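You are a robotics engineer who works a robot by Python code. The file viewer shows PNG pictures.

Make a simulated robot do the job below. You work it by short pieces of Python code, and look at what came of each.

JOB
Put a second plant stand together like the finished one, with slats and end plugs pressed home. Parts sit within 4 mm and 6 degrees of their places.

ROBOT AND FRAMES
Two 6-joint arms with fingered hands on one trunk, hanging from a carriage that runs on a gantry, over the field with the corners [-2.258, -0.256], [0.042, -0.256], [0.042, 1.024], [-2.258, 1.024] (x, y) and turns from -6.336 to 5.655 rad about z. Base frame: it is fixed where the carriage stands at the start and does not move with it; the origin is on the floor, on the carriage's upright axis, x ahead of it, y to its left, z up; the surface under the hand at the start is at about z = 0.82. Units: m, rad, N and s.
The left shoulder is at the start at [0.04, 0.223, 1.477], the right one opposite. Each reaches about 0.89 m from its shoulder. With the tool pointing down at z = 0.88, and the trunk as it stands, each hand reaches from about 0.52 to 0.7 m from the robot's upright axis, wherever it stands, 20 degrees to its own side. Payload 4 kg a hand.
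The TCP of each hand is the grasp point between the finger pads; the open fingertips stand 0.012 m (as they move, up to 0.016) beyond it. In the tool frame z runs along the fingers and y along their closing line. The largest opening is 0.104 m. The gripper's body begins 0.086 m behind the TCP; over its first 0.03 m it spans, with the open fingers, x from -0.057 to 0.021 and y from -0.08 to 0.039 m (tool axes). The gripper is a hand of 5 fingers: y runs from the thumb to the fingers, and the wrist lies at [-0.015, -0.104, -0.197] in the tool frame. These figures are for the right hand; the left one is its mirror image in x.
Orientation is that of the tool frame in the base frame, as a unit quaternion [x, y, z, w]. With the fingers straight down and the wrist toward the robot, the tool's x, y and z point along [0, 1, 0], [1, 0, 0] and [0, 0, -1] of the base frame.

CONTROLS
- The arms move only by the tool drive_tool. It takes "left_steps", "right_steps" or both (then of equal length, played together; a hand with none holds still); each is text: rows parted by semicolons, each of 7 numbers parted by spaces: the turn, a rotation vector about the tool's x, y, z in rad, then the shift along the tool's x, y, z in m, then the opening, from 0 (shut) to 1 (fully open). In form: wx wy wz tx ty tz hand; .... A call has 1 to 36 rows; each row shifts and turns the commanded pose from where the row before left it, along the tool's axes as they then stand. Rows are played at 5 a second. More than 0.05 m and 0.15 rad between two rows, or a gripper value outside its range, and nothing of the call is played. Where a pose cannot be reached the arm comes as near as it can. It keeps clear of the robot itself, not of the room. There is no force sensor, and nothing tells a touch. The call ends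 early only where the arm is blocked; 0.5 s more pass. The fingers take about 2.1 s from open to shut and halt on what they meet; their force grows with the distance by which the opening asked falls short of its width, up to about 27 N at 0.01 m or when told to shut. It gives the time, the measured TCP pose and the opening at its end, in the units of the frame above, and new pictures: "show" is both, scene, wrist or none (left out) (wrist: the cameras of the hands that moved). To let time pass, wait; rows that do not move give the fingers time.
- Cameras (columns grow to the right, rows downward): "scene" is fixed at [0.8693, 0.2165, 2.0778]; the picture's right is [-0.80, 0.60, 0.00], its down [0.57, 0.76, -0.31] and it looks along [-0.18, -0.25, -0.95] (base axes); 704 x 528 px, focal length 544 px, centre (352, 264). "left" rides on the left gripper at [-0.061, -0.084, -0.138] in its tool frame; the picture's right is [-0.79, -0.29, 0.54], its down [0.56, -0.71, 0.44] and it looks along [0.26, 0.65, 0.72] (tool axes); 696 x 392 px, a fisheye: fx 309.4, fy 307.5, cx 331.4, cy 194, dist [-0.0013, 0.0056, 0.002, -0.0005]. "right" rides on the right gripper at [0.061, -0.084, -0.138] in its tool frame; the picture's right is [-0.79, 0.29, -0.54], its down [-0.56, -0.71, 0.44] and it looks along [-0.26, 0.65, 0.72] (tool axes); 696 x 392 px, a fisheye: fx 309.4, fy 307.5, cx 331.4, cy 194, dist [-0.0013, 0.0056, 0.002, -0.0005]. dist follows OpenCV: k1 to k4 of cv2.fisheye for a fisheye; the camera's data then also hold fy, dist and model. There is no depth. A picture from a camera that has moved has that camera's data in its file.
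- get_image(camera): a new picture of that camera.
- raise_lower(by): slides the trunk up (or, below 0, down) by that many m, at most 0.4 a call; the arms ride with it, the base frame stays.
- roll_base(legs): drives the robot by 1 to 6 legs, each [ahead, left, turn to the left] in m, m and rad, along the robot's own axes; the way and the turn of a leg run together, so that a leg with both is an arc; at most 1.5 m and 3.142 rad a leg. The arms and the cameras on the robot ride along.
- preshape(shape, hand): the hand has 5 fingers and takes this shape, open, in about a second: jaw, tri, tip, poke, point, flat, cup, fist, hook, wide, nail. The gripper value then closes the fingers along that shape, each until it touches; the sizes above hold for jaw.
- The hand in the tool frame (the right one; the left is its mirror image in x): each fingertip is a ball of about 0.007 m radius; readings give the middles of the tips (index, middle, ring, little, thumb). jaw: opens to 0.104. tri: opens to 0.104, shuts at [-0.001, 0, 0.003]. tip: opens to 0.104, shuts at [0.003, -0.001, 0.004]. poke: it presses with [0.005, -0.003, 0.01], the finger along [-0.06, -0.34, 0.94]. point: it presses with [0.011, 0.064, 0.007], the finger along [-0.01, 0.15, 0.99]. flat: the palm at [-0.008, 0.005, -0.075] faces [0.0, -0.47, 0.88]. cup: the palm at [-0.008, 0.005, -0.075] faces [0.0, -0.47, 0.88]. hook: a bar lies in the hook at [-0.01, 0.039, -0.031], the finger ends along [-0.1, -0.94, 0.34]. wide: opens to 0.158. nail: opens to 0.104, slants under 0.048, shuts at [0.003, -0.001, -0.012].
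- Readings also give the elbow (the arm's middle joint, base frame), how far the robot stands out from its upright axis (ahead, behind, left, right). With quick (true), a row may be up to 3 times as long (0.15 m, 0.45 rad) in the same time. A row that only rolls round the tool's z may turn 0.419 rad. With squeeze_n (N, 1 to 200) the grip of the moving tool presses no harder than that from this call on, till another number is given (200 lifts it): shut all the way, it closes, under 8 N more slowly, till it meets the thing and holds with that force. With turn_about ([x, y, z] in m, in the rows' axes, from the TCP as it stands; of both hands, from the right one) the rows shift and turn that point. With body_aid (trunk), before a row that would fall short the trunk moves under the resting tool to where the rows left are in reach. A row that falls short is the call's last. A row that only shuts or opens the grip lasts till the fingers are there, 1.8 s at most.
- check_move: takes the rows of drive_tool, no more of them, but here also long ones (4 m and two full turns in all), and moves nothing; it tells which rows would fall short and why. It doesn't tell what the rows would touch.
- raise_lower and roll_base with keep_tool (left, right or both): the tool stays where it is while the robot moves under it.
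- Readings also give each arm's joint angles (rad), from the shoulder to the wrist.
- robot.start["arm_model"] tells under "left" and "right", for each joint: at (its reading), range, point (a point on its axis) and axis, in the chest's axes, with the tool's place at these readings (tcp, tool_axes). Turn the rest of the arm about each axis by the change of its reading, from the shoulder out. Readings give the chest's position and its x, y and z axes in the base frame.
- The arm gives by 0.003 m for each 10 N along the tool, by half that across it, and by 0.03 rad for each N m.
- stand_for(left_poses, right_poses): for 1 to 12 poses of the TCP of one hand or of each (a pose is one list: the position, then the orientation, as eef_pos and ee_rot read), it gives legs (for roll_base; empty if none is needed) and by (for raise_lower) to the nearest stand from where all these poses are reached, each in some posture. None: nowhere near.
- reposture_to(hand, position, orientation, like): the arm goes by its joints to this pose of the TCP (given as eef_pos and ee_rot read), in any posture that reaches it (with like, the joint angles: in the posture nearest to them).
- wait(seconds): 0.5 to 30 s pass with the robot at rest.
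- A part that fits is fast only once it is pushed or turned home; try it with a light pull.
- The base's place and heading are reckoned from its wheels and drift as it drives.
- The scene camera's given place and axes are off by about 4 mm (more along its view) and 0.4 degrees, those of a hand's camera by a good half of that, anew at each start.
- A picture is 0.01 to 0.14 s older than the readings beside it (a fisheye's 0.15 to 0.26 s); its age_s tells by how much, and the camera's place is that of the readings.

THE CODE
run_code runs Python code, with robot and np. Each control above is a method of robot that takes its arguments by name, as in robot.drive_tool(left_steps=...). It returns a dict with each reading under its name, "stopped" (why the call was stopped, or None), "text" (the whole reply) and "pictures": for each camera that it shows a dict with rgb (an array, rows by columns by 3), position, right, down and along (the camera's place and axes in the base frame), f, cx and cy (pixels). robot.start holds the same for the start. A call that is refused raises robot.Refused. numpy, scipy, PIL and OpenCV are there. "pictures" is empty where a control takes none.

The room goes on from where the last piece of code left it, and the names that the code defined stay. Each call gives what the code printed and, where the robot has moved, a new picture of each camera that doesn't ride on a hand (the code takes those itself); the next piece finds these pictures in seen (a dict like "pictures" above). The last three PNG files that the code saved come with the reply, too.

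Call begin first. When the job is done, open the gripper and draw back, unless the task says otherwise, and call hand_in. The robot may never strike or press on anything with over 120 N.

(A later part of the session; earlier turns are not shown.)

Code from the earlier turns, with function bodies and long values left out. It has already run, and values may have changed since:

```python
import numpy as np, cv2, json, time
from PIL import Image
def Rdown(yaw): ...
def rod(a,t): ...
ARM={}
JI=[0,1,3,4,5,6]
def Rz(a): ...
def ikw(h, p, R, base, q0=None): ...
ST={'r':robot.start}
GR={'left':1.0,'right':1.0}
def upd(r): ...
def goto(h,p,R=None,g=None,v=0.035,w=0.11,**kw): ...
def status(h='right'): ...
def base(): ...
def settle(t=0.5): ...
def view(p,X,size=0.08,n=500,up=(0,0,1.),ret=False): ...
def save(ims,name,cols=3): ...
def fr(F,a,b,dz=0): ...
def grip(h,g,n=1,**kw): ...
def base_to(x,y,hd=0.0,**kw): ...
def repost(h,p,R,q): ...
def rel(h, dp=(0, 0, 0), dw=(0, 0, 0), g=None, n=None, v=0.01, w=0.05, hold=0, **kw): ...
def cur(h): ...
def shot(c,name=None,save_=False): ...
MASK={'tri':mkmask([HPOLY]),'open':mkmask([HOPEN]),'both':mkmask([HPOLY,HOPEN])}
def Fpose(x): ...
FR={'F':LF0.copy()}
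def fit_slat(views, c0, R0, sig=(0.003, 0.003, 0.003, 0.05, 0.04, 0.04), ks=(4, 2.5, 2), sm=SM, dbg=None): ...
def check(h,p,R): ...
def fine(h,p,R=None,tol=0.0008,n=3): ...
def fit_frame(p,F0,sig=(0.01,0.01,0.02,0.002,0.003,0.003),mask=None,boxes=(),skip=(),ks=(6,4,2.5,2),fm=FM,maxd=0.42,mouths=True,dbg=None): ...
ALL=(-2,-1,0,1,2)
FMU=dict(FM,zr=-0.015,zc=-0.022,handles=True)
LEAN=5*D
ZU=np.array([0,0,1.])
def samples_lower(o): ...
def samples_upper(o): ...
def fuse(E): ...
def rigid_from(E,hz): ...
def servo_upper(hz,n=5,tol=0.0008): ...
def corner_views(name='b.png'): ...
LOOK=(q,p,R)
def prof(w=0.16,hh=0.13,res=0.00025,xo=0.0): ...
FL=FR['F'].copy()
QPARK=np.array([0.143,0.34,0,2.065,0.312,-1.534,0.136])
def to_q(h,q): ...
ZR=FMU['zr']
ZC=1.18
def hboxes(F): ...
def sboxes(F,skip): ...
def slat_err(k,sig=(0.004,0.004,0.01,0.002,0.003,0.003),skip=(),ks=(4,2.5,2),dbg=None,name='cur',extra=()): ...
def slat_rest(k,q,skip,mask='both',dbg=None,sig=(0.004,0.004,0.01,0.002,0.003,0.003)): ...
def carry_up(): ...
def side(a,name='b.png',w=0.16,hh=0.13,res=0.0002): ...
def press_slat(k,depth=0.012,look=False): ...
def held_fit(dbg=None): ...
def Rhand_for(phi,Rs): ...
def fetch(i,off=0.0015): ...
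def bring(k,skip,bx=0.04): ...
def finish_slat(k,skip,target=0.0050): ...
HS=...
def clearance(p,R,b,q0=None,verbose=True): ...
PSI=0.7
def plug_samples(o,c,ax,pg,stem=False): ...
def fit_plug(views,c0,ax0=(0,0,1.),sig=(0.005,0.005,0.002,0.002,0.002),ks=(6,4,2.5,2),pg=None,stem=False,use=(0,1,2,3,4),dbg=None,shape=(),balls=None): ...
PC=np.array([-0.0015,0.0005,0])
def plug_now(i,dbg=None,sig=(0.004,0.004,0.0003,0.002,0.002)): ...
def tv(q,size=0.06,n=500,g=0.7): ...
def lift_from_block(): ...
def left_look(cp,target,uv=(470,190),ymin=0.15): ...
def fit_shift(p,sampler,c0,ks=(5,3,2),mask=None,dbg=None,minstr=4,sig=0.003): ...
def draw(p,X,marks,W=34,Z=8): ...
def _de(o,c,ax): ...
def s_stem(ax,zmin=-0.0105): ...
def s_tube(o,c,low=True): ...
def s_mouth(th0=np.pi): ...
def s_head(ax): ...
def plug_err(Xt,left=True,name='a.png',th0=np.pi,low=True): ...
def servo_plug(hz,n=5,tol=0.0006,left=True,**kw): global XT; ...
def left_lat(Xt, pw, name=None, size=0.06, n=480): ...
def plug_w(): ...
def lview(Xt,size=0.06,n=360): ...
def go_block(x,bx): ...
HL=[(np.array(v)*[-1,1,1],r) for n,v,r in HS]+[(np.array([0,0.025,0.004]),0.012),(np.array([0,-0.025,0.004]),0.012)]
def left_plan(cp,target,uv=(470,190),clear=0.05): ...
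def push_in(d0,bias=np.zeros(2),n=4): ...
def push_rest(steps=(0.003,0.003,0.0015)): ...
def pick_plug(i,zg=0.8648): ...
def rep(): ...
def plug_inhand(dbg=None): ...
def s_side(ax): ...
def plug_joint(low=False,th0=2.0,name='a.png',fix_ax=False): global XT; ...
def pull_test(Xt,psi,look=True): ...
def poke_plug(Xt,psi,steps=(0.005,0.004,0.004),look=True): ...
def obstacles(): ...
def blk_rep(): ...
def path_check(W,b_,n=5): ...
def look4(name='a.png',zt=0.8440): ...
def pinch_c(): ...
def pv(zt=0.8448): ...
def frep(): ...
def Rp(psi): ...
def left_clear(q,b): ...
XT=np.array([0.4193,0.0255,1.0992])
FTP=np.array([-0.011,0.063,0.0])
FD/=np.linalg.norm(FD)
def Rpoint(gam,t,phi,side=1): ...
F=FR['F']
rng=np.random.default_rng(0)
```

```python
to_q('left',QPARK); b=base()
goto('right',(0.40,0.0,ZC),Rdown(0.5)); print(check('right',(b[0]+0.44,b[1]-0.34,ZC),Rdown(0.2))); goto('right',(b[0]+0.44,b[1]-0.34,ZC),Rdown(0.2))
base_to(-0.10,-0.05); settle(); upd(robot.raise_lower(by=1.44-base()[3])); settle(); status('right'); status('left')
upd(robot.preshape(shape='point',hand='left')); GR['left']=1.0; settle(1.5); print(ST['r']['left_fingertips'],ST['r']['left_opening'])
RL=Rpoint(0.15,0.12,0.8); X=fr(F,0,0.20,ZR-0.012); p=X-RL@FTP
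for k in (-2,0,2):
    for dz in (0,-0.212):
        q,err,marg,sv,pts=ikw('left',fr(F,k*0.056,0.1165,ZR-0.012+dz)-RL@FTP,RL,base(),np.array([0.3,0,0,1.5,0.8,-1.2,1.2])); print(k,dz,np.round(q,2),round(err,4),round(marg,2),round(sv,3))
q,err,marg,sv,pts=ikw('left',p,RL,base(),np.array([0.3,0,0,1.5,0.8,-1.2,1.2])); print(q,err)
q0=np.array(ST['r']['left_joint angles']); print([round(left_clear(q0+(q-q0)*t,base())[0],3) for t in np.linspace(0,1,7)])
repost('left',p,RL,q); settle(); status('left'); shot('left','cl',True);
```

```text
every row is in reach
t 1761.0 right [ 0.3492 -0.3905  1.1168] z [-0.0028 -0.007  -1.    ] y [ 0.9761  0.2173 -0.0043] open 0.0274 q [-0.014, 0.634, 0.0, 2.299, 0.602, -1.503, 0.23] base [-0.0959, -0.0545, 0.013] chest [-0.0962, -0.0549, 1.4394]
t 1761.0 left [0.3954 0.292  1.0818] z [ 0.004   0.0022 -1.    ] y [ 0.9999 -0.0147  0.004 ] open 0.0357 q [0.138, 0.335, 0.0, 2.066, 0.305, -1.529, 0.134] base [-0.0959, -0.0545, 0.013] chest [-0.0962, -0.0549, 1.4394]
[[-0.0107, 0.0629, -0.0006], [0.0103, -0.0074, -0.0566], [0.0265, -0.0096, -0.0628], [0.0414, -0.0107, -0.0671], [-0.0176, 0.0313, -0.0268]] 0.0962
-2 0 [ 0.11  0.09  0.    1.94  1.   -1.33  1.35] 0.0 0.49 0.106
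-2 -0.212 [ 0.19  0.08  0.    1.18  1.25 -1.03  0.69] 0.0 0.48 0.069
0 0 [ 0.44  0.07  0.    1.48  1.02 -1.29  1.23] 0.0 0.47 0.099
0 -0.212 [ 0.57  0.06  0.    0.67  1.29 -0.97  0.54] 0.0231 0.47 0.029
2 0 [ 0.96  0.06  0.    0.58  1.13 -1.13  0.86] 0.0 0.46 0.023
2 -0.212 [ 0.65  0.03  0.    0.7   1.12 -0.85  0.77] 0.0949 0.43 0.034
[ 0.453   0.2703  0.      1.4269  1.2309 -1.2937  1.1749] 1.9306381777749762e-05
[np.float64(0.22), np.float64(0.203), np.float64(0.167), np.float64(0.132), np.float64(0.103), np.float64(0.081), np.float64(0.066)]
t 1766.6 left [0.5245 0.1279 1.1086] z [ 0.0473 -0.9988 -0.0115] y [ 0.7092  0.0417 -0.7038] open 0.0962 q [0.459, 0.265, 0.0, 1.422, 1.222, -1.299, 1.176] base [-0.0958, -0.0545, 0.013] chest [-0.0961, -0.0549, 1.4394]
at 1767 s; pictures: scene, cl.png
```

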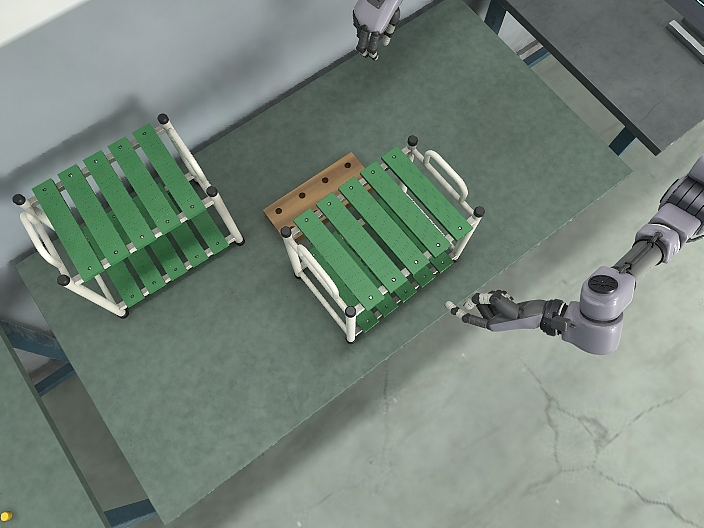

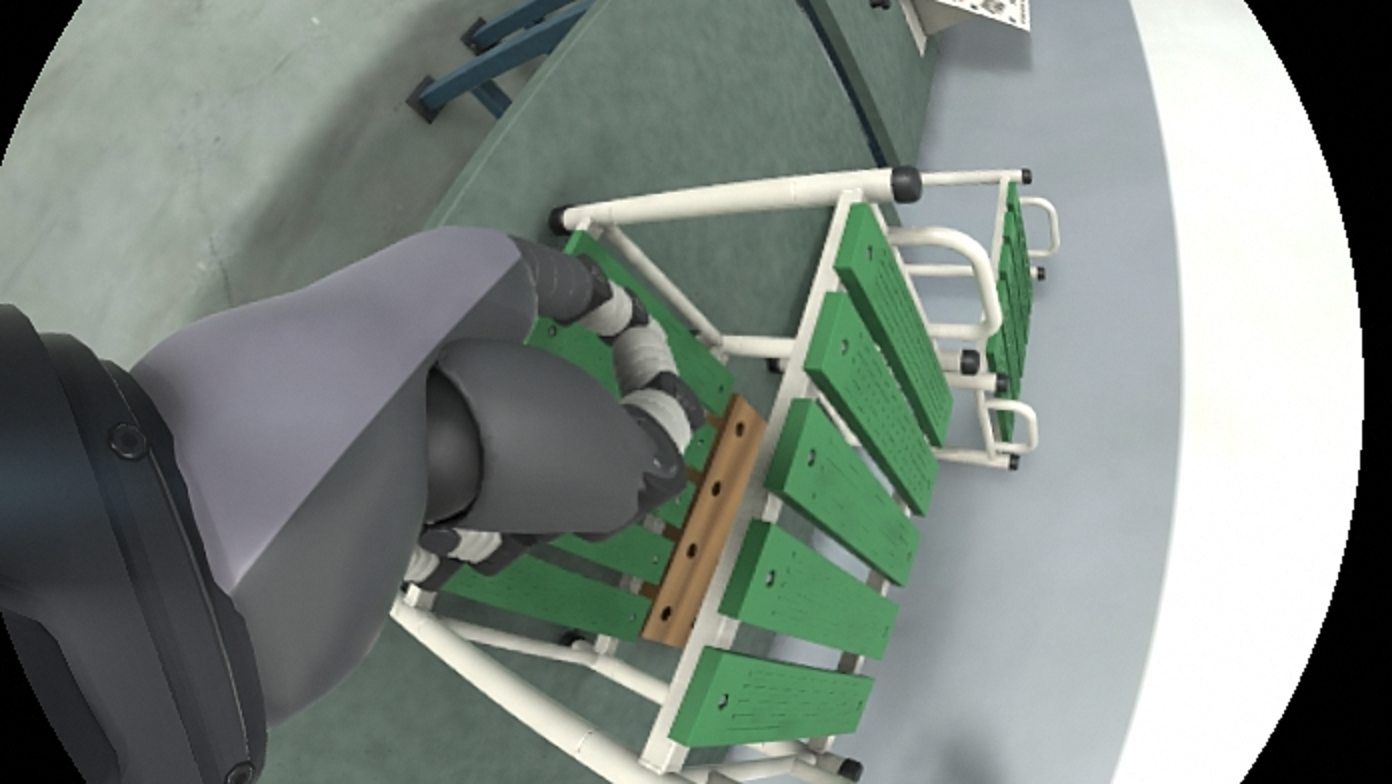

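```python
def left_frame(lower=False):
    ql=shot('left','cl'); F=FR['F']
    x,info=fit_frame(ql,F,sig=(0.005,0.005,0.005,0.003,0.002,0.002),mask=MASK['Lboth'],boxes=sboxes(F,ALL)+hboxes(F),skip=ALL,fm=FMU,mouths=False,ks=(6,4,2.5,2),maxd=0.45)
    cs=[]
    for k in (-1,0,1):
        c,R=Fpose(x); c_,Rs,si,sd=fit_slat([(ql,MASK['Lboth'],(),1.0)],c+R@[k*0.056,0,ZR+0.010],R@Rz(np.pi/2),sig=(0.003,0.003,0.001,0.003,0.003,0.003),ks=(4,2.5,2)); cs.append((c_-c)@R-[k*0.056,0,ZR+0.010])
    print(np.round(x,4),info['n'],np.round(np.array(cs)*1000,1).tolist()); return x[:4]
FLc=left_frame()
def lift_test(h,R,ftp,F,k,side,dz=0.0,lift=0.0085):
    tip=lambda:cur(h)[0]+cur(h)[1]@np.array(ST['r'][h+'_fingertips'])[0]
    X=fr(F,k*0.056,side*0.1165,ZR+dz-0.0105); out=Rz(F[2])@np.array([0,side,0.])
    goto(h,X+out*0.022-R@ftp,R,v=0.02); settle(); fine(h,X+out*0.015-R@ftp,R,tol=0.001,n=2)
    rel(h,X-R@ftp-cur(h)[0],v=0.005); settle(); fine(h,X-R@ftp,R,tol=0.0008,n=2)
    E=fr(F,k*0.056,side*0.112,ZR+dz+0.005); t0=tip(); z0=cur(h)[0][2]; a=view(shot(h),E,0.075,300)
    rel(h,(0,0,lift),v=0.002); settle(); t1=tip(); z1=cur(h)[0][2]; b_=view(shot(h),E,0.075,300)
    rel(h,(0,0,-lift),v=0.004); rel(h,out*0.022,v=0.008)
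    print(' slat',k,'start off',np.round((t0-X)*1000,1),'tcp rose %.1f tip rose %.1f'%((z1-z0)*1000,(t1-t0)[2]*1000))
    return a,b_
FTP=np.array([-0.0107,0.0629,-0.0006])
RES=[lift_test('left',RL,FTP,FLc,k,1) for k in (0,-1,-2)]
save([r[0] for r in RES]+[r[1] for r in RES],'a.png',3)
```

```text
[ 0.5817 -0.0701  0.0355  1.0999  0.      0.0002] [0, 5, 0, 0, 3] [[2.9, 0.2, -0.3], [2.5, 1.3, 0.1], [3.2, 0.0, -0.9]]
 slat 0 start off [ 0.6 -0.5  1. ] tcp rose 6.8 tip rose 5.6
 slat -1 start off [ 0.8 -1.2 -0.2] tcp rose 8.9 tip rose 9.0
 slat -2 start off [-1.4 -0.1 -0.2] tcp rose 9.3 tip rose 8.8
at 1798 s; pictures: scene, a.png
```

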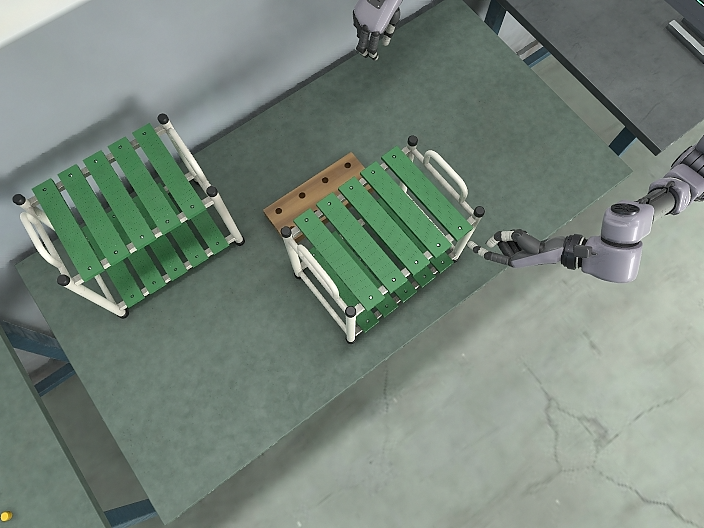

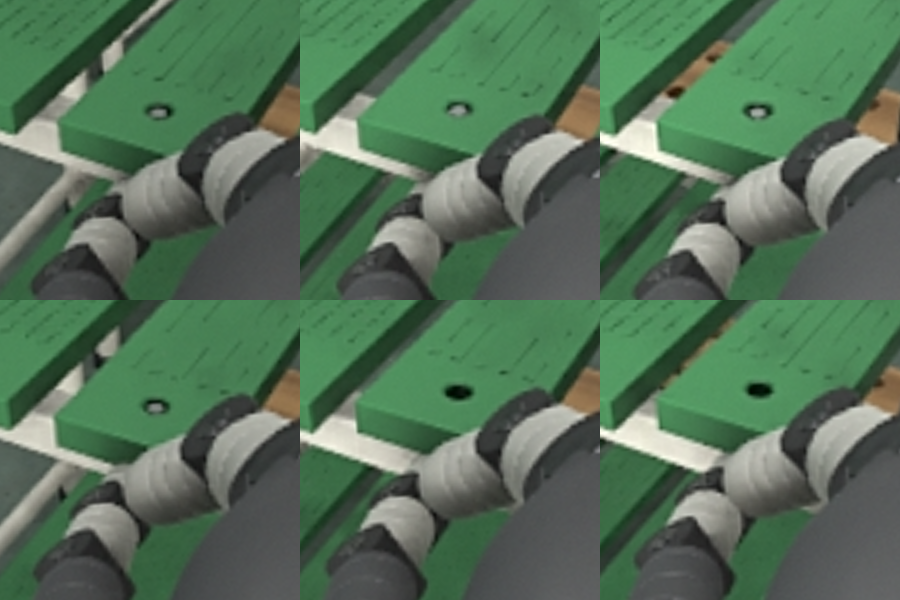

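```python
goto('left',fr(FLc,-0.056,0.18,ZR-0.012)-RL@FTP,RL,v=0.02)
base_to(-0.03,-0.05); settle(); status('right')
goto('left',fr(FLc,0.0,0.20,ZR-0.012)-RL@FTP,RL,v=0.02); settle()
FLc=left_frame()
RES=[lift_test('left',RL,FTP,FLc,k,1) for k in (1,2)]
save([r[0] for r in RES]+[r[1] for r in RES],'a.png',2)
goto('left',fr(FLc,0.0,0.18,ZR-0.012)-RL@FTP,RL,v=0.02); settle(); shot('left','cl',True);
```

```text
t 1801.4 right [ 0.4088 -0.3889  1.1167] z [-0.0049 -0.007  -1.    ] y [ 0.9785  0.206  -0.0062] open 0.0274 q [-0.016, 0.634, 0.0, 2.299, 0.602, -1.503, 0.23] base [-0.0307, -0.048, -0.003] chest [-0.032, -0.0481, 1.4401]
[ 0.5821 -0.0697  0.0359  1.0999  0.      0.0003] [0, 5, 0, 0, 3] [[1.4, 1.6, 0.3], [1.5, 1.9, 0.6], [2.0, 1.1, -0.3]]
 slat 1 start off [-0.1  0.7  1. ] tcp rose 6.9 tip rose 7.4
 slat 2 start off [-1.1 -0.   1.4] tcp rose 8.5 tip rose 8.4
at 1830 s; pictures: scene, a.png, cl.png
```

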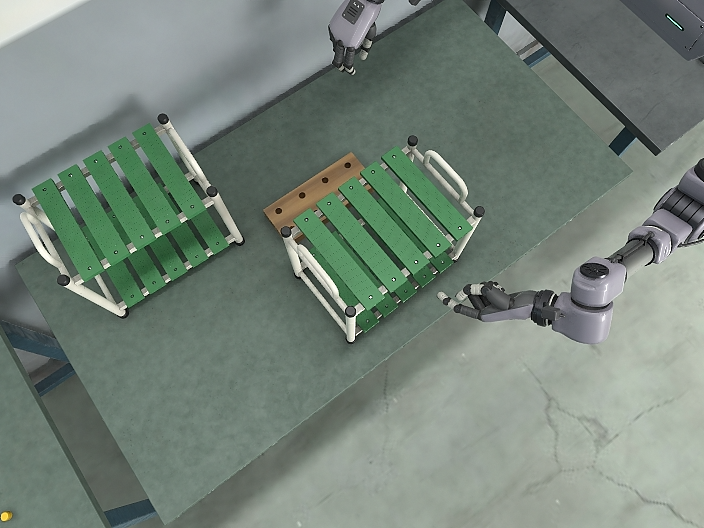

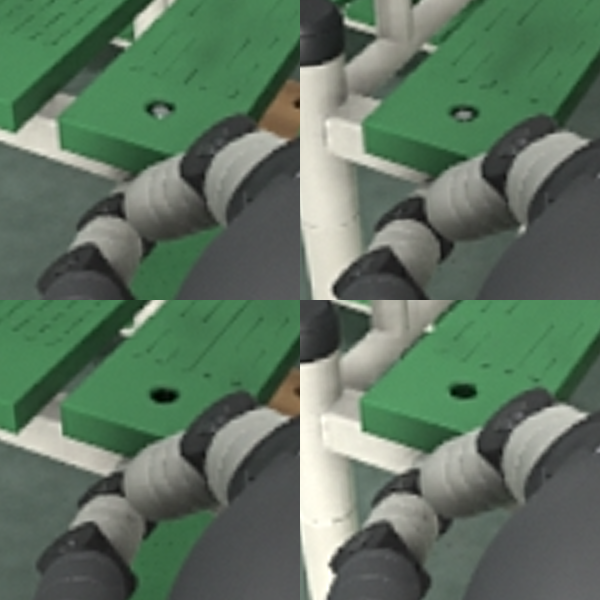

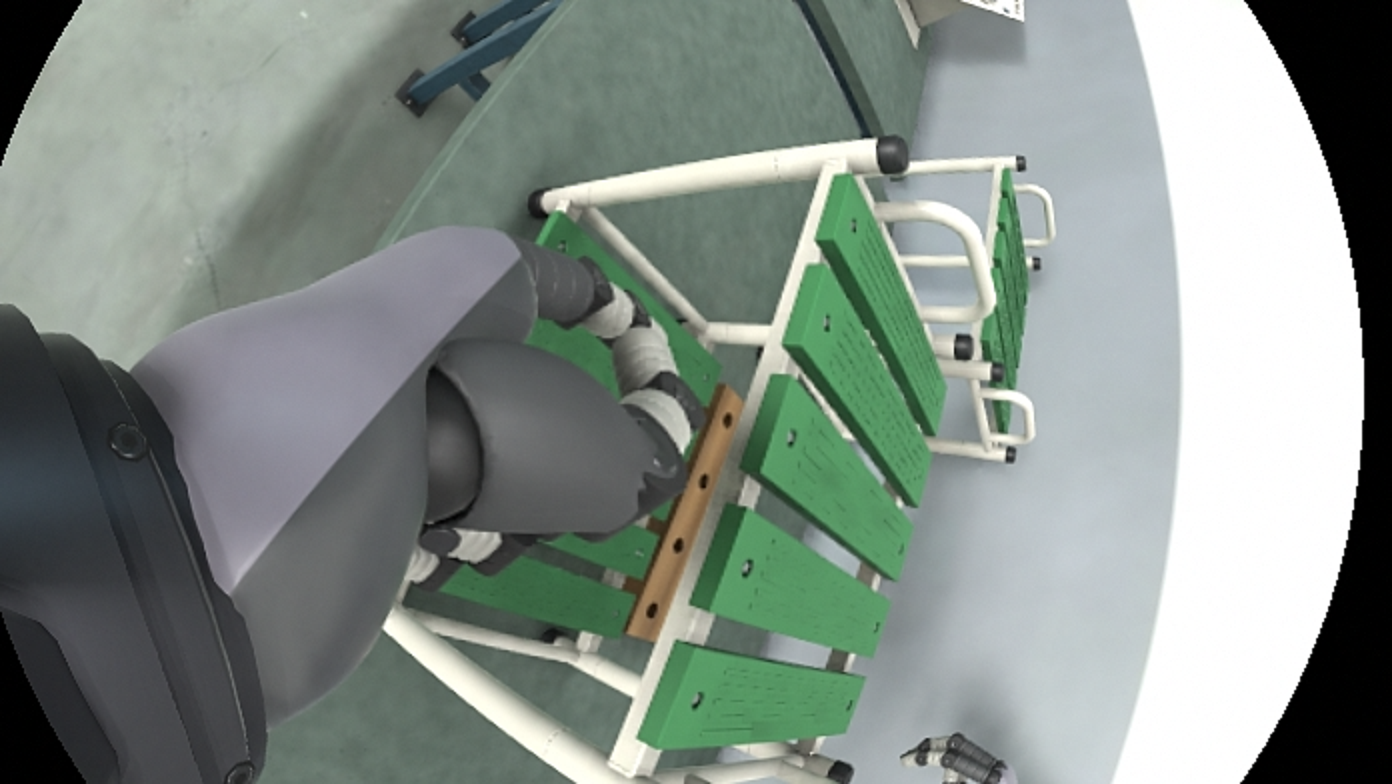

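```python
goto('left',fr(FLc,-0.03,0.18,ZR-0.012)-RL@FTP,RL,v=0.02)
base_to(0.0,-0.05); settle(); upd(robot.raise_lower(by=1.355-base()[3])); settle(); status('right')
DZ=-0.2124
for k in (-2,2):
    q,err,marg,sv,pts=ikw('left',fr(FLc,k*0.056,0.1165,ZR-0.012+DZ)-RL@FTP,RL,base(),np.array([0.3,0,0,1.5,0.8,-1.2,1.2])); print(k,np.round(q,2),round(err,4),round(marg,2),round(sv,3))
goto('left',fr(FLc,0.0,0.18,ZR-0.012+DZ+0.02)-RL@FTP,RL,v=0.02); settle(); status('left')
ql=shot('left','cl',True); FLo=np.r_[FLc[:3],0.8905]
cs=[]
for k in (-1,0,1):
    c,R=Fpose(np.r_[FLo,0,0]); c_,Rs,si,sd=fit_slat([(ql,MASK['Lboth'],(),1.0)],c+R@[k*0.056,0,-0.008],R@Rz(np.pi/2),sig=(0.003,0.003,0.001,0.003,0.003,0.003),ks=(4,2.5,2)); cs.append((c_-c)@R-[k*0.056,0,-0.008])
print(np.round(np.array(cs)*1000,1))
```

```text
t 1834.5 right [ 0.4384 -0.3909  1.0308] z [-0.0043 -0.0058 -1.    ] y [ 0.9787  0.2051 -0.0054] open 0.0274 q [-0.016, 0.634, 0.0, 2.3, 0.602, -1.503, 0.232] base [-0.004, -0.0484, -0.002] chest [-0.0024, -0.0504, 1.3538]
-2 [-0.19  0.09  0.    1.87  1.1  -1.11  1.03] 0.0 0.49 0.096
2 [ 0.56  0.07  0.    0.9   1.18 -1.08  0.79] 0.0 0.47 0.052
t 1836.7 left [0.5251 0.1079 0.919 ] z [ 0.0503 -0.9987 -0.0096] y [ 0.7108  0.0426 -0.7021] open 0.0961 q [0.14, 0.25, 0.0, 1.552, 1.262, -1.15, 1.031] base [-0.004, -0.0484, -0.002] chest [-0.0024, -0.0504, 1.3538]
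[[ 1.6  2.7  0.3]
 [ 1.6  2.  -0.1]
 [ 1.8  1.6 -0.6]]
at 1837 s; pictures: scene, cl.png
```

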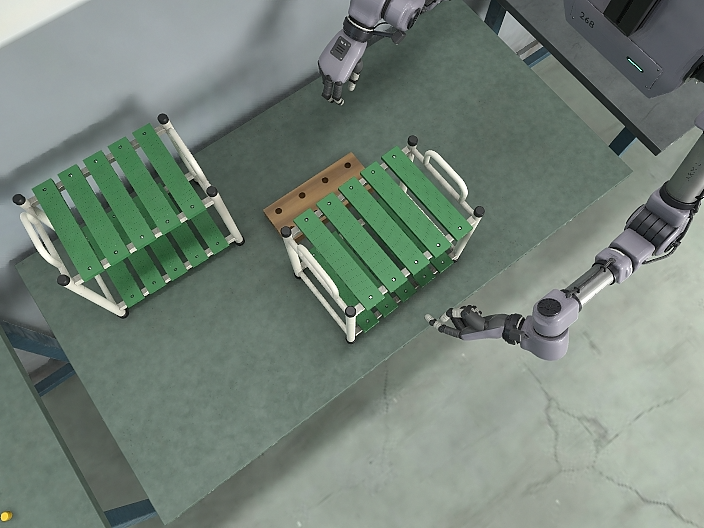

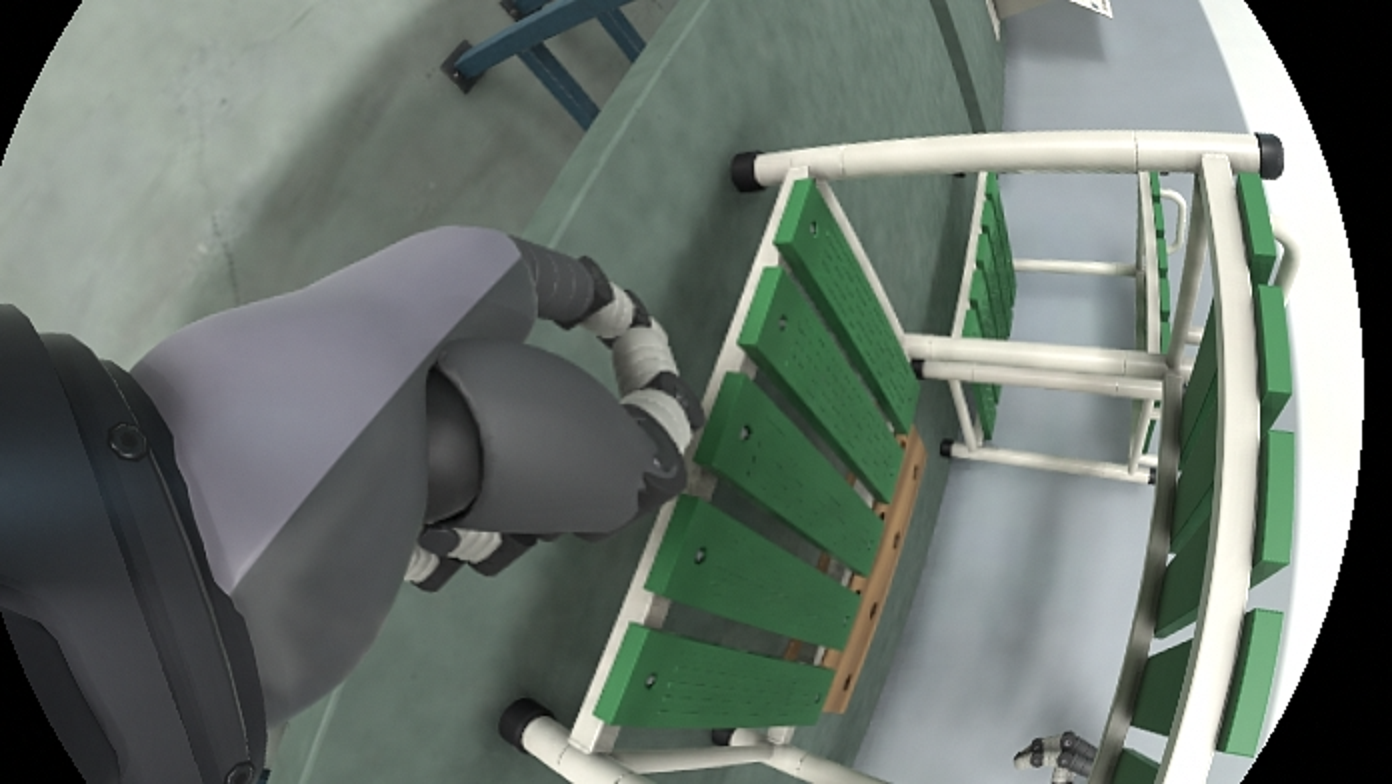

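```python
FLt=FLc+np.array([0.0015,0.001,0,0])
RES=[lift_test('left',RL,FTP,FLt,k,1,dz=DZ) for k in (2,1,0,-1)]
print(check('left',fr(FLt,-0.112,0.1385,ZR+DZ-0.0105)-RL@FTP,RL))
save([r[0] for r in RES]+[r[1] for r in RES],'a.png',4)
```

```text
slat 2 start off [0.8 0.1 1.7] tcp rose 8.5 tip rose 6.9
 slat 1 start off [-0.1 -1.4  0.7] tcp rose 8.0 tip rose 9.8
 slat 0 start off [-0.9 -0.4  1. ] tcp rose 7.7 tip rose 6.5
 slat -1 start off [ 1.5 -0.4  0.1] tcp rose 9.6 tip rose 10.2
every row is in reach
at 1880 s; pictures: scene, a.png
```

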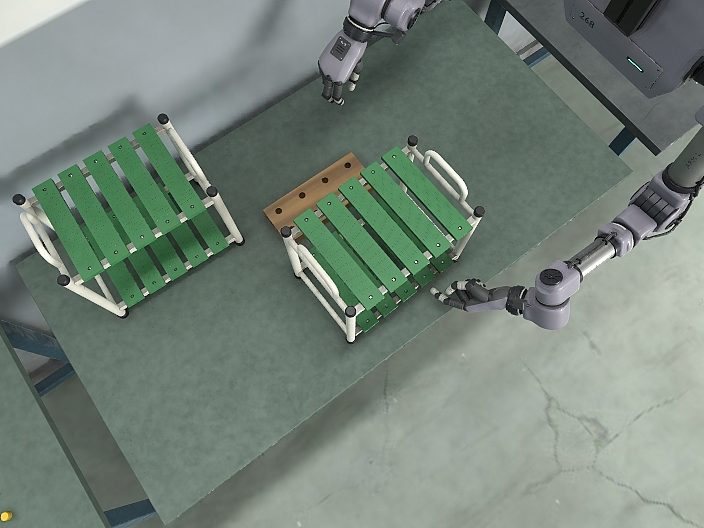

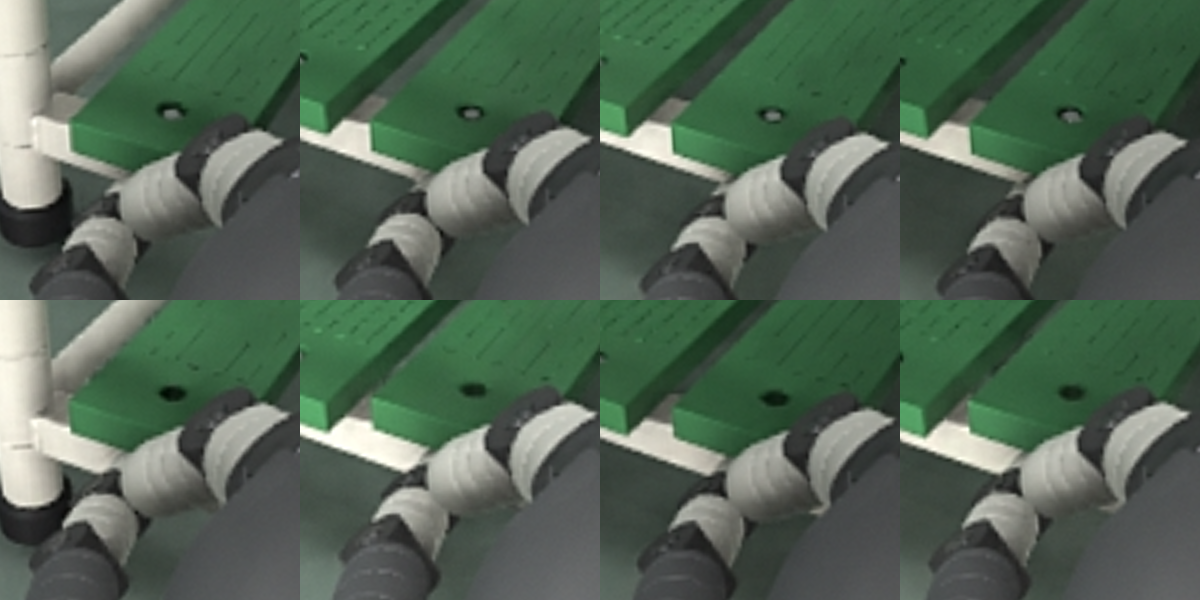

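```python
import inspect
status()
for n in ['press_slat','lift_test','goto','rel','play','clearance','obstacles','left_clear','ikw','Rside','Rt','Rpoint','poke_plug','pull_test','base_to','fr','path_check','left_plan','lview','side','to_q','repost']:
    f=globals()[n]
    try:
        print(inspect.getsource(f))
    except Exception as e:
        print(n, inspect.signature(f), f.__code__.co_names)
```

```text
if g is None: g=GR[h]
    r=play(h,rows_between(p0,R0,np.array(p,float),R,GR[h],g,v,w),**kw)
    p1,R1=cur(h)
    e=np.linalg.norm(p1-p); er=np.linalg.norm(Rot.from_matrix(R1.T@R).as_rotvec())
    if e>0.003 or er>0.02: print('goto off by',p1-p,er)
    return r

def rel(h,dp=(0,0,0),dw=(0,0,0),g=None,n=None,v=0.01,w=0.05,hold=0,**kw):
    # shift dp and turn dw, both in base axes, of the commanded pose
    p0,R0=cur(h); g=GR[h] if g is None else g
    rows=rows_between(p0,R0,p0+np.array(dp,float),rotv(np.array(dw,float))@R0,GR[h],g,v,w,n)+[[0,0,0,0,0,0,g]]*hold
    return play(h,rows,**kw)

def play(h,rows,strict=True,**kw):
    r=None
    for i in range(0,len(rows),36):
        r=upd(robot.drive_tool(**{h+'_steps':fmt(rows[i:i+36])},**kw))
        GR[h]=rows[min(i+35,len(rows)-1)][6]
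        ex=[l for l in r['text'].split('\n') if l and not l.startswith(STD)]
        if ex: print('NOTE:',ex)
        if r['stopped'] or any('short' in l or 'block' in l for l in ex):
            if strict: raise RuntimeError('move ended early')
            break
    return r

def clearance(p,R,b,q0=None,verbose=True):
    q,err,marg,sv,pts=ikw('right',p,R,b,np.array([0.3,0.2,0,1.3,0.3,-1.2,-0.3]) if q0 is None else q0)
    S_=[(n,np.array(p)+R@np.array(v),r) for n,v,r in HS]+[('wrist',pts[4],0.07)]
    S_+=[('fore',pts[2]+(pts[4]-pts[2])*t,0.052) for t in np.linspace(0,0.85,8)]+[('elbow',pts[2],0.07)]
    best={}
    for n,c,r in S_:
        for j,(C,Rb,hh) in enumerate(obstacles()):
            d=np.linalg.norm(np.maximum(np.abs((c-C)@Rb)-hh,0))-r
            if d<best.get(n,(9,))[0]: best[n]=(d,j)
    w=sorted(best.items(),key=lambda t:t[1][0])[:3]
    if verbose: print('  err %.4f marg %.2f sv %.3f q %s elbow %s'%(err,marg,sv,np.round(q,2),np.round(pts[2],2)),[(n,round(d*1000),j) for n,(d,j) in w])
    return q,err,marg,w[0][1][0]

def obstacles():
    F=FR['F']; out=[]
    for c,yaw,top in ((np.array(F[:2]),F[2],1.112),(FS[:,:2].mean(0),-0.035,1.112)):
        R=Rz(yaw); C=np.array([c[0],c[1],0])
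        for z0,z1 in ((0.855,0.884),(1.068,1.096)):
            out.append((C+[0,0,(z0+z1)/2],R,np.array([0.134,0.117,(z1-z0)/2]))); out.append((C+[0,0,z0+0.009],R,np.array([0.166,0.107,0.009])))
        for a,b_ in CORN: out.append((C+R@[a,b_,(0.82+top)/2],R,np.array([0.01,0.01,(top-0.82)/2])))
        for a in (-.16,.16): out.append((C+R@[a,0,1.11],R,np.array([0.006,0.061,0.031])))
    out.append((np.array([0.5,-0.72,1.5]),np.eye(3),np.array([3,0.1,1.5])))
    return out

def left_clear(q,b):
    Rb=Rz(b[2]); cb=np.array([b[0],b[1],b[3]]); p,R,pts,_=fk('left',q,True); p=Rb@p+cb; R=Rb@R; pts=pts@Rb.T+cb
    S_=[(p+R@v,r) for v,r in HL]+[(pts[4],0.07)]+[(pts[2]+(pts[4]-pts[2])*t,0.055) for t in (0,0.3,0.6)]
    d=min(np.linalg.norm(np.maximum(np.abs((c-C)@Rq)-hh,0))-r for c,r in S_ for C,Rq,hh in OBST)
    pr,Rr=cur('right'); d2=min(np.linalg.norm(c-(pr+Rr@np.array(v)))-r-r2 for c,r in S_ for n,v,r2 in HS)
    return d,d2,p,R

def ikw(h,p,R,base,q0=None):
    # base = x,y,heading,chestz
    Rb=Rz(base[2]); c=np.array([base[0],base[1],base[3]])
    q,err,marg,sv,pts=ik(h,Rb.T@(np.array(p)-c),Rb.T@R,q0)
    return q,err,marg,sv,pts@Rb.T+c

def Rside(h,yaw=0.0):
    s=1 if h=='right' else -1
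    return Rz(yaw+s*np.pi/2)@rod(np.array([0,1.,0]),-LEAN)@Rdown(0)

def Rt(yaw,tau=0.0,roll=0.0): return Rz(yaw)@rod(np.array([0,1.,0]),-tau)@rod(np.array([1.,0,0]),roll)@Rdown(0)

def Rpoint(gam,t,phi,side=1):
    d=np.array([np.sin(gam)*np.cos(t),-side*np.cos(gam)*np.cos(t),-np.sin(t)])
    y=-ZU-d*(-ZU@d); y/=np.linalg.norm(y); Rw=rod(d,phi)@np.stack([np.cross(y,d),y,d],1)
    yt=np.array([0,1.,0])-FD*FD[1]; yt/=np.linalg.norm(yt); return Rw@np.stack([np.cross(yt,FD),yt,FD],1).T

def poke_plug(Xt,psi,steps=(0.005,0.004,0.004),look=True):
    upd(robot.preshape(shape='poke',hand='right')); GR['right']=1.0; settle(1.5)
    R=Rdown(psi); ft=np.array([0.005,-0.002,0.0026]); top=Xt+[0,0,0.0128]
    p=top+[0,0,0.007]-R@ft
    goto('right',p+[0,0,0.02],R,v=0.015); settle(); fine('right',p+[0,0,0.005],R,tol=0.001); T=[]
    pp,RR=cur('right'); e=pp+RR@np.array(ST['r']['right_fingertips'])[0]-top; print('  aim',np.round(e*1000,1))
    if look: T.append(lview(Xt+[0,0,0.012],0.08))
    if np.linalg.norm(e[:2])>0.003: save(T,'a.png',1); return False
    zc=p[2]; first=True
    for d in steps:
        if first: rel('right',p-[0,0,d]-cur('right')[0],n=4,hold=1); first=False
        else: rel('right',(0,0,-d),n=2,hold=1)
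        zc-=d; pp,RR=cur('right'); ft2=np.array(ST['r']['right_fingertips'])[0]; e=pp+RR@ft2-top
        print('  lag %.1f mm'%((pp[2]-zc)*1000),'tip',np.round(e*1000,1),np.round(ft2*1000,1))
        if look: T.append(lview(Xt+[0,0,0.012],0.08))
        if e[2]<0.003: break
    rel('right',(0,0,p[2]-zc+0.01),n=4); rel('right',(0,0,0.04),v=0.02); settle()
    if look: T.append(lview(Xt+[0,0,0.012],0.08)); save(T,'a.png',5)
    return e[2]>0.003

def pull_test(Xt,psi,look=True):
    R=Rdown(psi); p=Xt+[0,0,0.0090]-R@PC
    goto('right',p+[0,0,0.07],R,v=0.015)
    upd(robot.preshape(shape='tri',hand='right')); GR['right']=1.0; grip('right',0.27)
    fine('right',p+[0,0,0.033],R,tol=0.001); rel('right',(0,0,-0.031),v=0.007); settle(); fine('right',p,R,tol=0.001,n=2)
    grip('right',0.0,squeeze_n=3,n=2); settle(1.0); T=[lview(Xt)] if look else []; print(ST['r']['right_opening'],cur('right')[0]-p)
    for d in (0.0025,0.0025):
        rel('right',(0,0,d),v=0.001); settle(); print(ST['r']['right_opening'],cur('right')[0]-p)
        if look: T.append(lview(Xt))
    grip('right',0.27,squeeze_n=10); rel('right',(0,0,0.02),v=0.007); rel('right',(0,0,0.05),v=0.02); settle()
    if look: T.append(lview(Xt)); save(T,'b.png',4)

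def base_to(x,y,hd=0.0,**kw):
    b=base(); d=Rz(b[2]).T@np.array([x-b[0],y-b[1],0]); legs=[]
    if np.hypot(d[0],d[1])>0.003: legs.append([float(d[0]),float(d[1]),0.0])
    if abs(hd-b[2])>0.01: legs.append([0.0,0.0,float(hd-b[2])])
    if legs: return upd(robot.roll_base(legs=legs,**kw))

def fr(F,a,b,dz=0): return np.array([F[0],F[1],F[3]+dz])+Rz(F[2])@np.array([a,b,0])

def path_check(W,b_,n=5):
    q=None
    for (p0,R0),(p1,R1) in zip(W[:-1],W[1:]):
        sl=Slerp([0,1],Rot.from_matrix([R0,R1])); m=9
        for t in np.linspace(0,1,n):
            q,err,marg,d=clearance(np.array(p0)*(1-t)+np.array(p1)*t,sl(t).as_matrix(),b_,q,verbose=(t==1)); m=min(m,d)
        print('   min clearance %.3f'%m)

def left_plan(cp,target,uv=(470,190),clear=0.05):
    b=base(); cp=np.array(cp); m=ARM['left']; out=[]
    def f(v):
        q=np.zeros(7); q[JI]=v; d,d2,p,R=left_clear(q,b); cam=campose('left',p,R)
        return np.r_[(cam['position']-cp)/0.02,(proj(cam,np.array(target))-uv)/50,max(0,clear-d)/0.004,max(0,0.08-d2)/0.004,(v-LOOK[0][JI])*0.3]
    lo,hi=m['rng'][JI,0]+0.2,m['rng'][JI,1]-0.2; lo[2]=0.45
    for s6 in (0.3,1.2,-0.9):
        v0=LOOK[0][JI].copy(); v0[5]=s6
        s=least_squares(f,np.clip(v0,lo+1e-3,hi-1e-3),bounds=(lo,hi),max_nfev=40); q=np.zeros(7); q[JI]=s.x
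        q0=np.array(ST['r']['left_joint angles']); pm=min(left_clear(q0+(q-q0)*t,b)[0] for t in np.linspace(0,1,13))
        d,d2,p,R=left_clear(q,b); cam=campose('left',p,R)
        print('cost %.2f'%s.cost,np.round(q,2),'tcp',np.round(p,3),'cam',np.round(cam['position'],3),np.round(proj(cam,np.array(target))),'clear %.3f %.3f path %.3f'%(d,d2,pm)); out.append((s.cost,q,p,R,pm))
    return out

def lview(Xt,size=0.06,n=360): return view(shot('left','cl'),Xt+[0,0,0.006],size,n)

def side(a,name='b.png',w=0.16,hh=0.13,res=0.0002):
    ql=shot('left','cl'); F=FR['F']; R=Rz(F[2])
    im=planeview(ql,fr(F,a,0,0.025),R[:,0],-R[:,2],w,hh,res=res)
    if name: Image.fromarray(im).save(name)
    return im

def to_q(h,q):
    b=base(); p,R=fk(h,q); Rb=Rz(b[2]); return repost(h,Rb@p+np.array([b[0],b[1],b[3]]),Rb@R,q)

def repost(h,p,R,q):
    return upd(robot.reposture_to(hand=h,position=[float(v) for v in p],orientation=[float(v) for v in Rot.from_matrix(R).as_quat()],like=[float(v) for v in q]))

at 1880 s; pictures: none, as the robot has not moved
```

```python
print(HS); print(HL)
print(FR['F'],FL,FLt,FLc,DZ,ZR,LEAN,FTP,FD,PC)
print(base(),cur('left')[0],cur('right')[0],GR)
print(np.round(ST['r']['left_joint angles'],2),np.round(ST['r']['right_joint angles'],2))
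print(ARM['right']['rng'], JI)
```

```text
[('cam', (0.066, -0.095, -0.15), 0.03), ('flange', (-0.015, -0.06, -0.125), 0.045), ('palm', (-0.02, -0.025, -0.1), 0.04), ('palm2', (-0.02, 0.015, -0.085), 0.035), ('mid', (-0.01, 0.045, -0.033), 0.01), ('idx', (0.01, 0.034, -0.038), 0.01), ('thumb', (0, -0.038, -0.052), 0.012), ('little', (-0.046, 0.02, -0.045), 0.011), ('little2', (-0.044, -0.002, -0.045), 0.01), ('ring', (-0.029, 0.022, -0.034), 0.009)]
[(array([-0.066, -0.095, -0.15 ]), 0.03), (array([ 0.015, -0.06 , -0.125]), 0.045), (array([ 0.02 , -0.025, -0.1  ]), 0.04), (array([ 0.02 ,  0.015, -0.085]), 0.035), (array([ 0.01 ,  0.045, -0.033]), 0.01), (array([-0.01 ,  0.034, -0.038]), 0.01), (array([-0.   , -0.038, -0.052]), 0.012), (array([ 0.046,  0.02 , -0.045]), 0.011), (array([ 0.044, -0.002, -0.045]), 0.01), (array([ 0.029,  0.022, -0.034]), 0.009), (array([0.   , 0.025, 0.004]), 0.012), (array([ 0.   , -0.025,  0.004]), 0.012)]
[ 0.5828 -0.0676  0.035   1.0992] [ 0.5827 -0.0672  0.0331  0.8905] [ 0.5836 -0.0687  0.0359  1.0999] [ 0.5821 -0.0697  0.0359  1.0999] -0.2124 -0.015 0.08726646259971647 [-0.0107  0.0629 -0.0006] [0.01   0.1498 0.9887] [-0.0015  0.0005  0.    ]
(-0.0024, -0.0504, np.float64(0.00029999999100000044), 1.3538) [0.4702 0.0645 0.899 ] [ 0.4384 -0.3909  1.0307] {'left': 1.0, 'right': 0.27}
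[-0.02  0.15  0.    1.7   1.17 -1.12  1.03] [-0.02  0.63  0.    2.3   0.6  -1.5   0.23]
[[-1.1519  2.9671]
 [-0.4014  2.5656]
 [ 0.      0.    ]
 [ 0.0349  2.5133]
 [-2.8623  2.8623]
 [-2.0071  2.0071]
 [-3.002   3.002 ]] [0, 1, 3, 4, 5, 6]
at 1880 s; pictures: none, as the robot has not moved
```

```python
rel('left',(0,0.08,0.0),v=0.015); rel('left',(0,0.04,0.06),v=0.02)
upd(robot.raise_lower(by=1.50-base()[3])); print(base(),cur('left')[0],cur('right')[0])
p,R=cur('right'); goto('right',(p[0]+0.03,p[1],1.20),Rdown(0.2),v=0.02)
print(cur('right')[0], np.round(ST['r']['right_joint angles'],2))
print([np.round(q,2) for q in LOOK], QPARK)
q=shot('scene'); Image.fromarray(q['rgb']).resize((1408,1056),Image.BICUBIC).save('a.png')
```

```text
(-0.0024, -0.0499, np.float64(0.00029999999100000044), 1.5015) [0.4696 0.1848 1.1044] [ 0.4388 -0.3898  1.1781]
[ 0.4688 -0.3898  1.199 ] [ 0.14  0.54  0.    2.23  0.58 -1.62  0.17]
[array([ 0.53, -0.2 ,  0.  ,  0.7 ,  1.21, -1.25,  0.33]), array([0.54, 0.17, 1.08]), array([[-0.58,  0.7 , -0.41],
       [ 0.16, -0.4 , -0.9 ],
       [-0.8 , -0.59,  0.12]])] [ 0.143  0.34   0.     2.065  0.312 -1.534  0.136]
at 1886 s; pictures: scene, a.png
```

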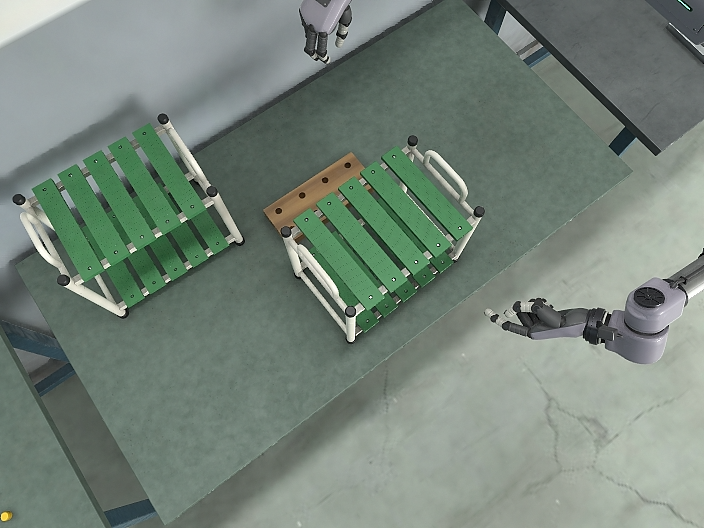

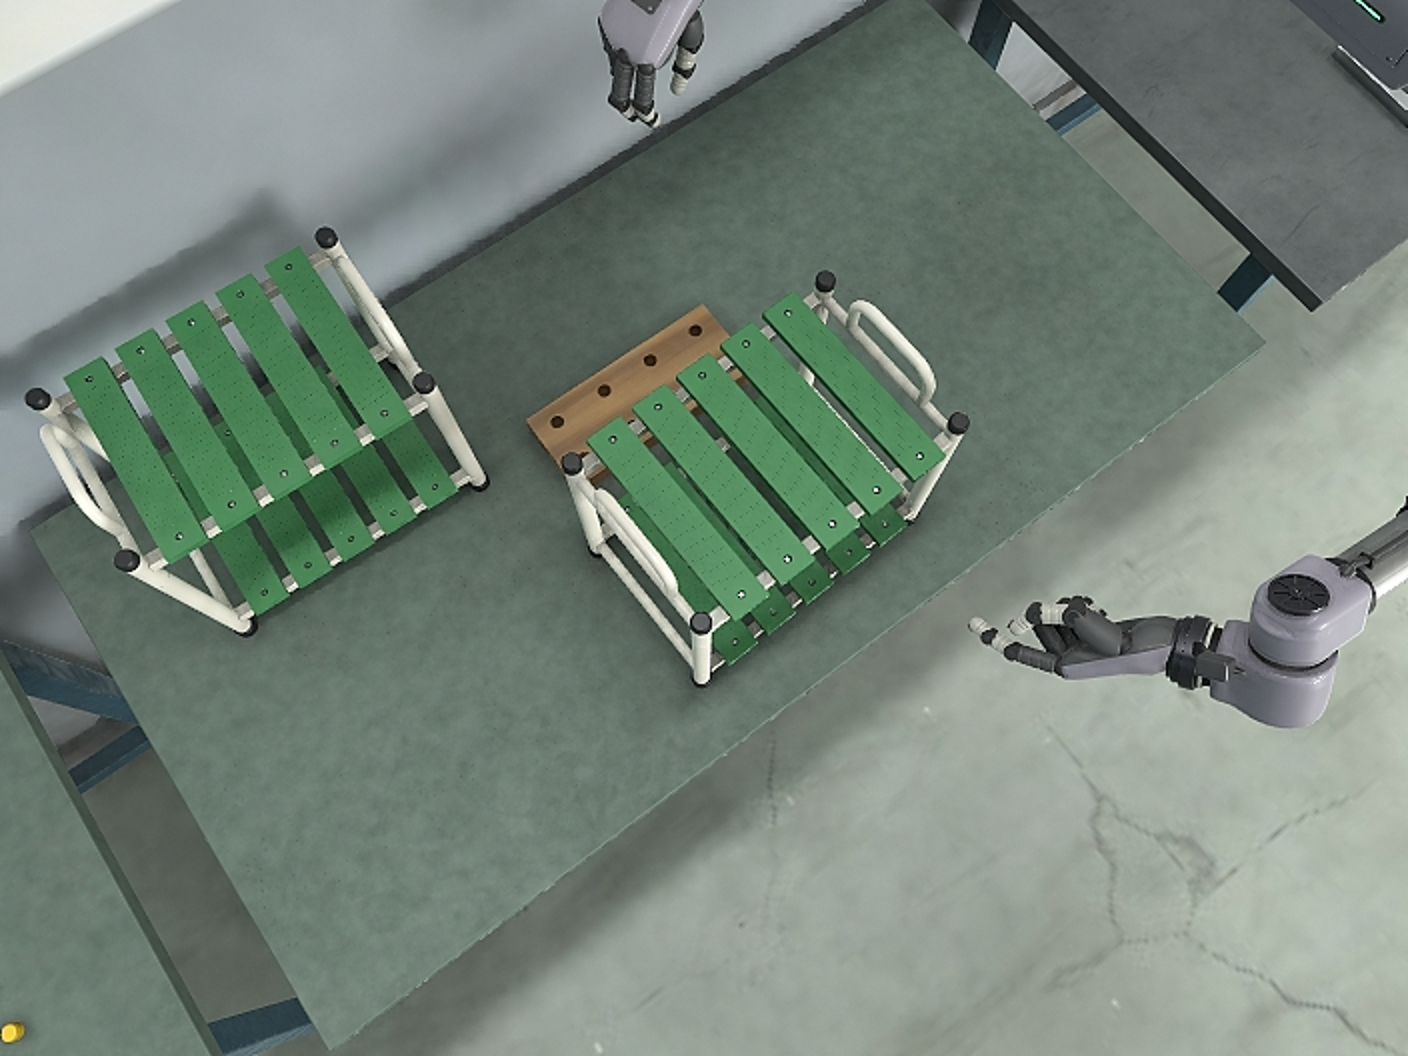

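```python
base_to(0.04,0.275); print(base(),cur('right')[0],cur('left')[0])
b=base(); print(left_clear(LOOK[0],b)[:3])
q0=np.array(ST['r']['left_joint angles']); print([round(left_clear(q0+(LOOK[0]-q0)*t,b)[0],3) for t in np.linspace(0,1,9)])
```

```text
(0.0403, 0.2832, np.float64(0.0004999999583333395), 1.4992) [ 0.512  -0.0572  1.1962] [0.5127 0.5181 1.1026]
(np.float64(0.12427931345339231), np.float64(0.28557891028279975), array([0.5368, 0.1785, 1.0114]))
[np.float64(0.455), np.float64(0.444), np.float64(0.423), np.float64(0.391), np.float64(0.351), np.float64(0.303), np.float64(0.247), np.float64(0.186), np.float64(0.124)]
at 1888 s; pictures: scene
```

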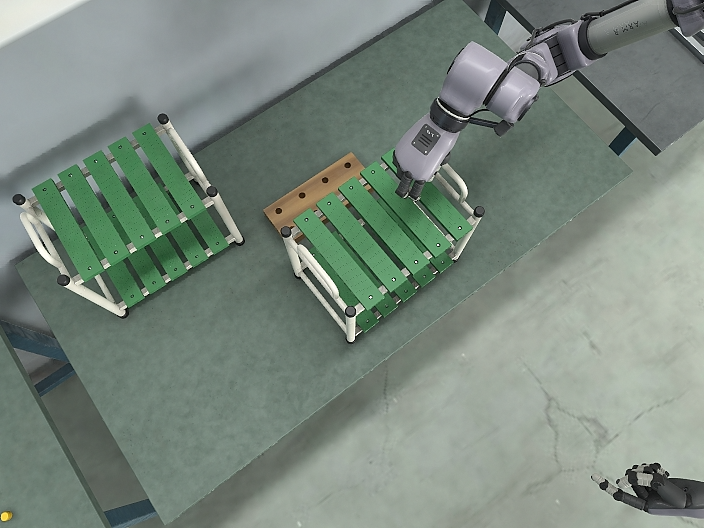

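```python
left_look((0.58,0.24,1.17),(0.60,0.0,1.10),ymin=0.16)
def tips(h,idx=(0,1,4)):
    p,R=cur(h); return p+np.array(ST['r'][h+'_fingertips'])[list(idx)]@R.T
def press2(h,X,R,steps=(0.008,0.005,0.004),idx=(0,1,4),look=None,hover=0.03,dirn=(0,0,-1.),hold=2,slip=0.005,ret=None):
    # X: point on the slat's top; hand stands near above it
    dirn=np.array(dirn,float); ft=np.array(ST['r'][h+'_fingertips'])[list(idx)]; w=ft@R.T
    off=np.r_[w.mean(0)[:2],w[:,2].min()-0.007]; p=X-off
    goto(h,p+[0,0,hover],R,v=0.02); settle(); fine(h,p+[0,0,0.012],R,tol=0.0012,n=3); T=[]
    t0=tips(h,idx); e=t0.mean(0)-X
    if np.hypot(*e[:2])>0.004: print('aim off',e); return T
    cmd=cur(h)[0]; out=[]
    for i,d in enumerate(steps):
        tgt=(p if i==0 else cmd)+dirn*d
        rel(h,tgt-cmd,n=(6 if i==0 else 2),hold=hold); cmd=tgt
        t=tips(h,idx); e=t.mean(0)-X; lag=(cur(h)[0]-cmd)
        out.append('lag %s tip %s'%(np.round(lag*1000,1),np.round(np.r_[e[:2],t[:,2].min()-0.007-X[2]]*1000,1)))
        if np.hypot(*e[:2])>slip+0.003: out.append('SLID'); break
    if look: T.append(look())
    ftl=np.round(np.array(ST['r'][h+'_fingertips'])[list(idx)]*1000-ft*1000,1).tolist()
    rel(h,p+[0,0,0.01]-cmd,n=4); goto(h,p+[0,0,hover if ret is None else ret],R,v=0.02)
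    print('  ',' | '.join(out),'fingers moved',ftl); return T
F=FR['F']; R=Rdown(F[2]); grip('right',0.0,squeeze_n=15); settle(1.0); print(np.round(ST['r']['right_fingertips'],4))
k=1; X=fr(F,k*0.056,0.09,ZR+0.0102); goto('right',X+[0,0,0.10],R,v=0.02)
T=press2('right',X,R,look=lambda:view(shot('left','cl'),X+[0,0,0.03],0.16,500),ret=0.06)
save(T,'a.png')
```

```text
look [ 0.86 -0.2   0.    0.45  1.56 -1.01 -1.34] [0.679 0.159 1.108] [0.578 0.29  1.156]
[[ 0.0056  0.0039  0.0039]
 [-0.0097  0.0021  0.0023]
 [-0.027  -0.0049 -0.0658]
 [-0.0418 -0.0074 -0.0699]
 [-0.0005 -0.003   0.002 ]]
   lag [2.2 0.3 7.2] tip [ 1.7  0.2 -0.7] | lag [ 4.7 -0.3 13.1] tip [ 4.2 -0.4  0.1] | lag [ 4.2  0.1 15.7] tip [ 3.7 -0.1 -1.3] fingers moved [[0.1, -0.8, 0.0], [0.0, 0.0, 0.0], [-0.5, -1.0, -0.3]]
at 1905 s; pictures: scene, a.png
```

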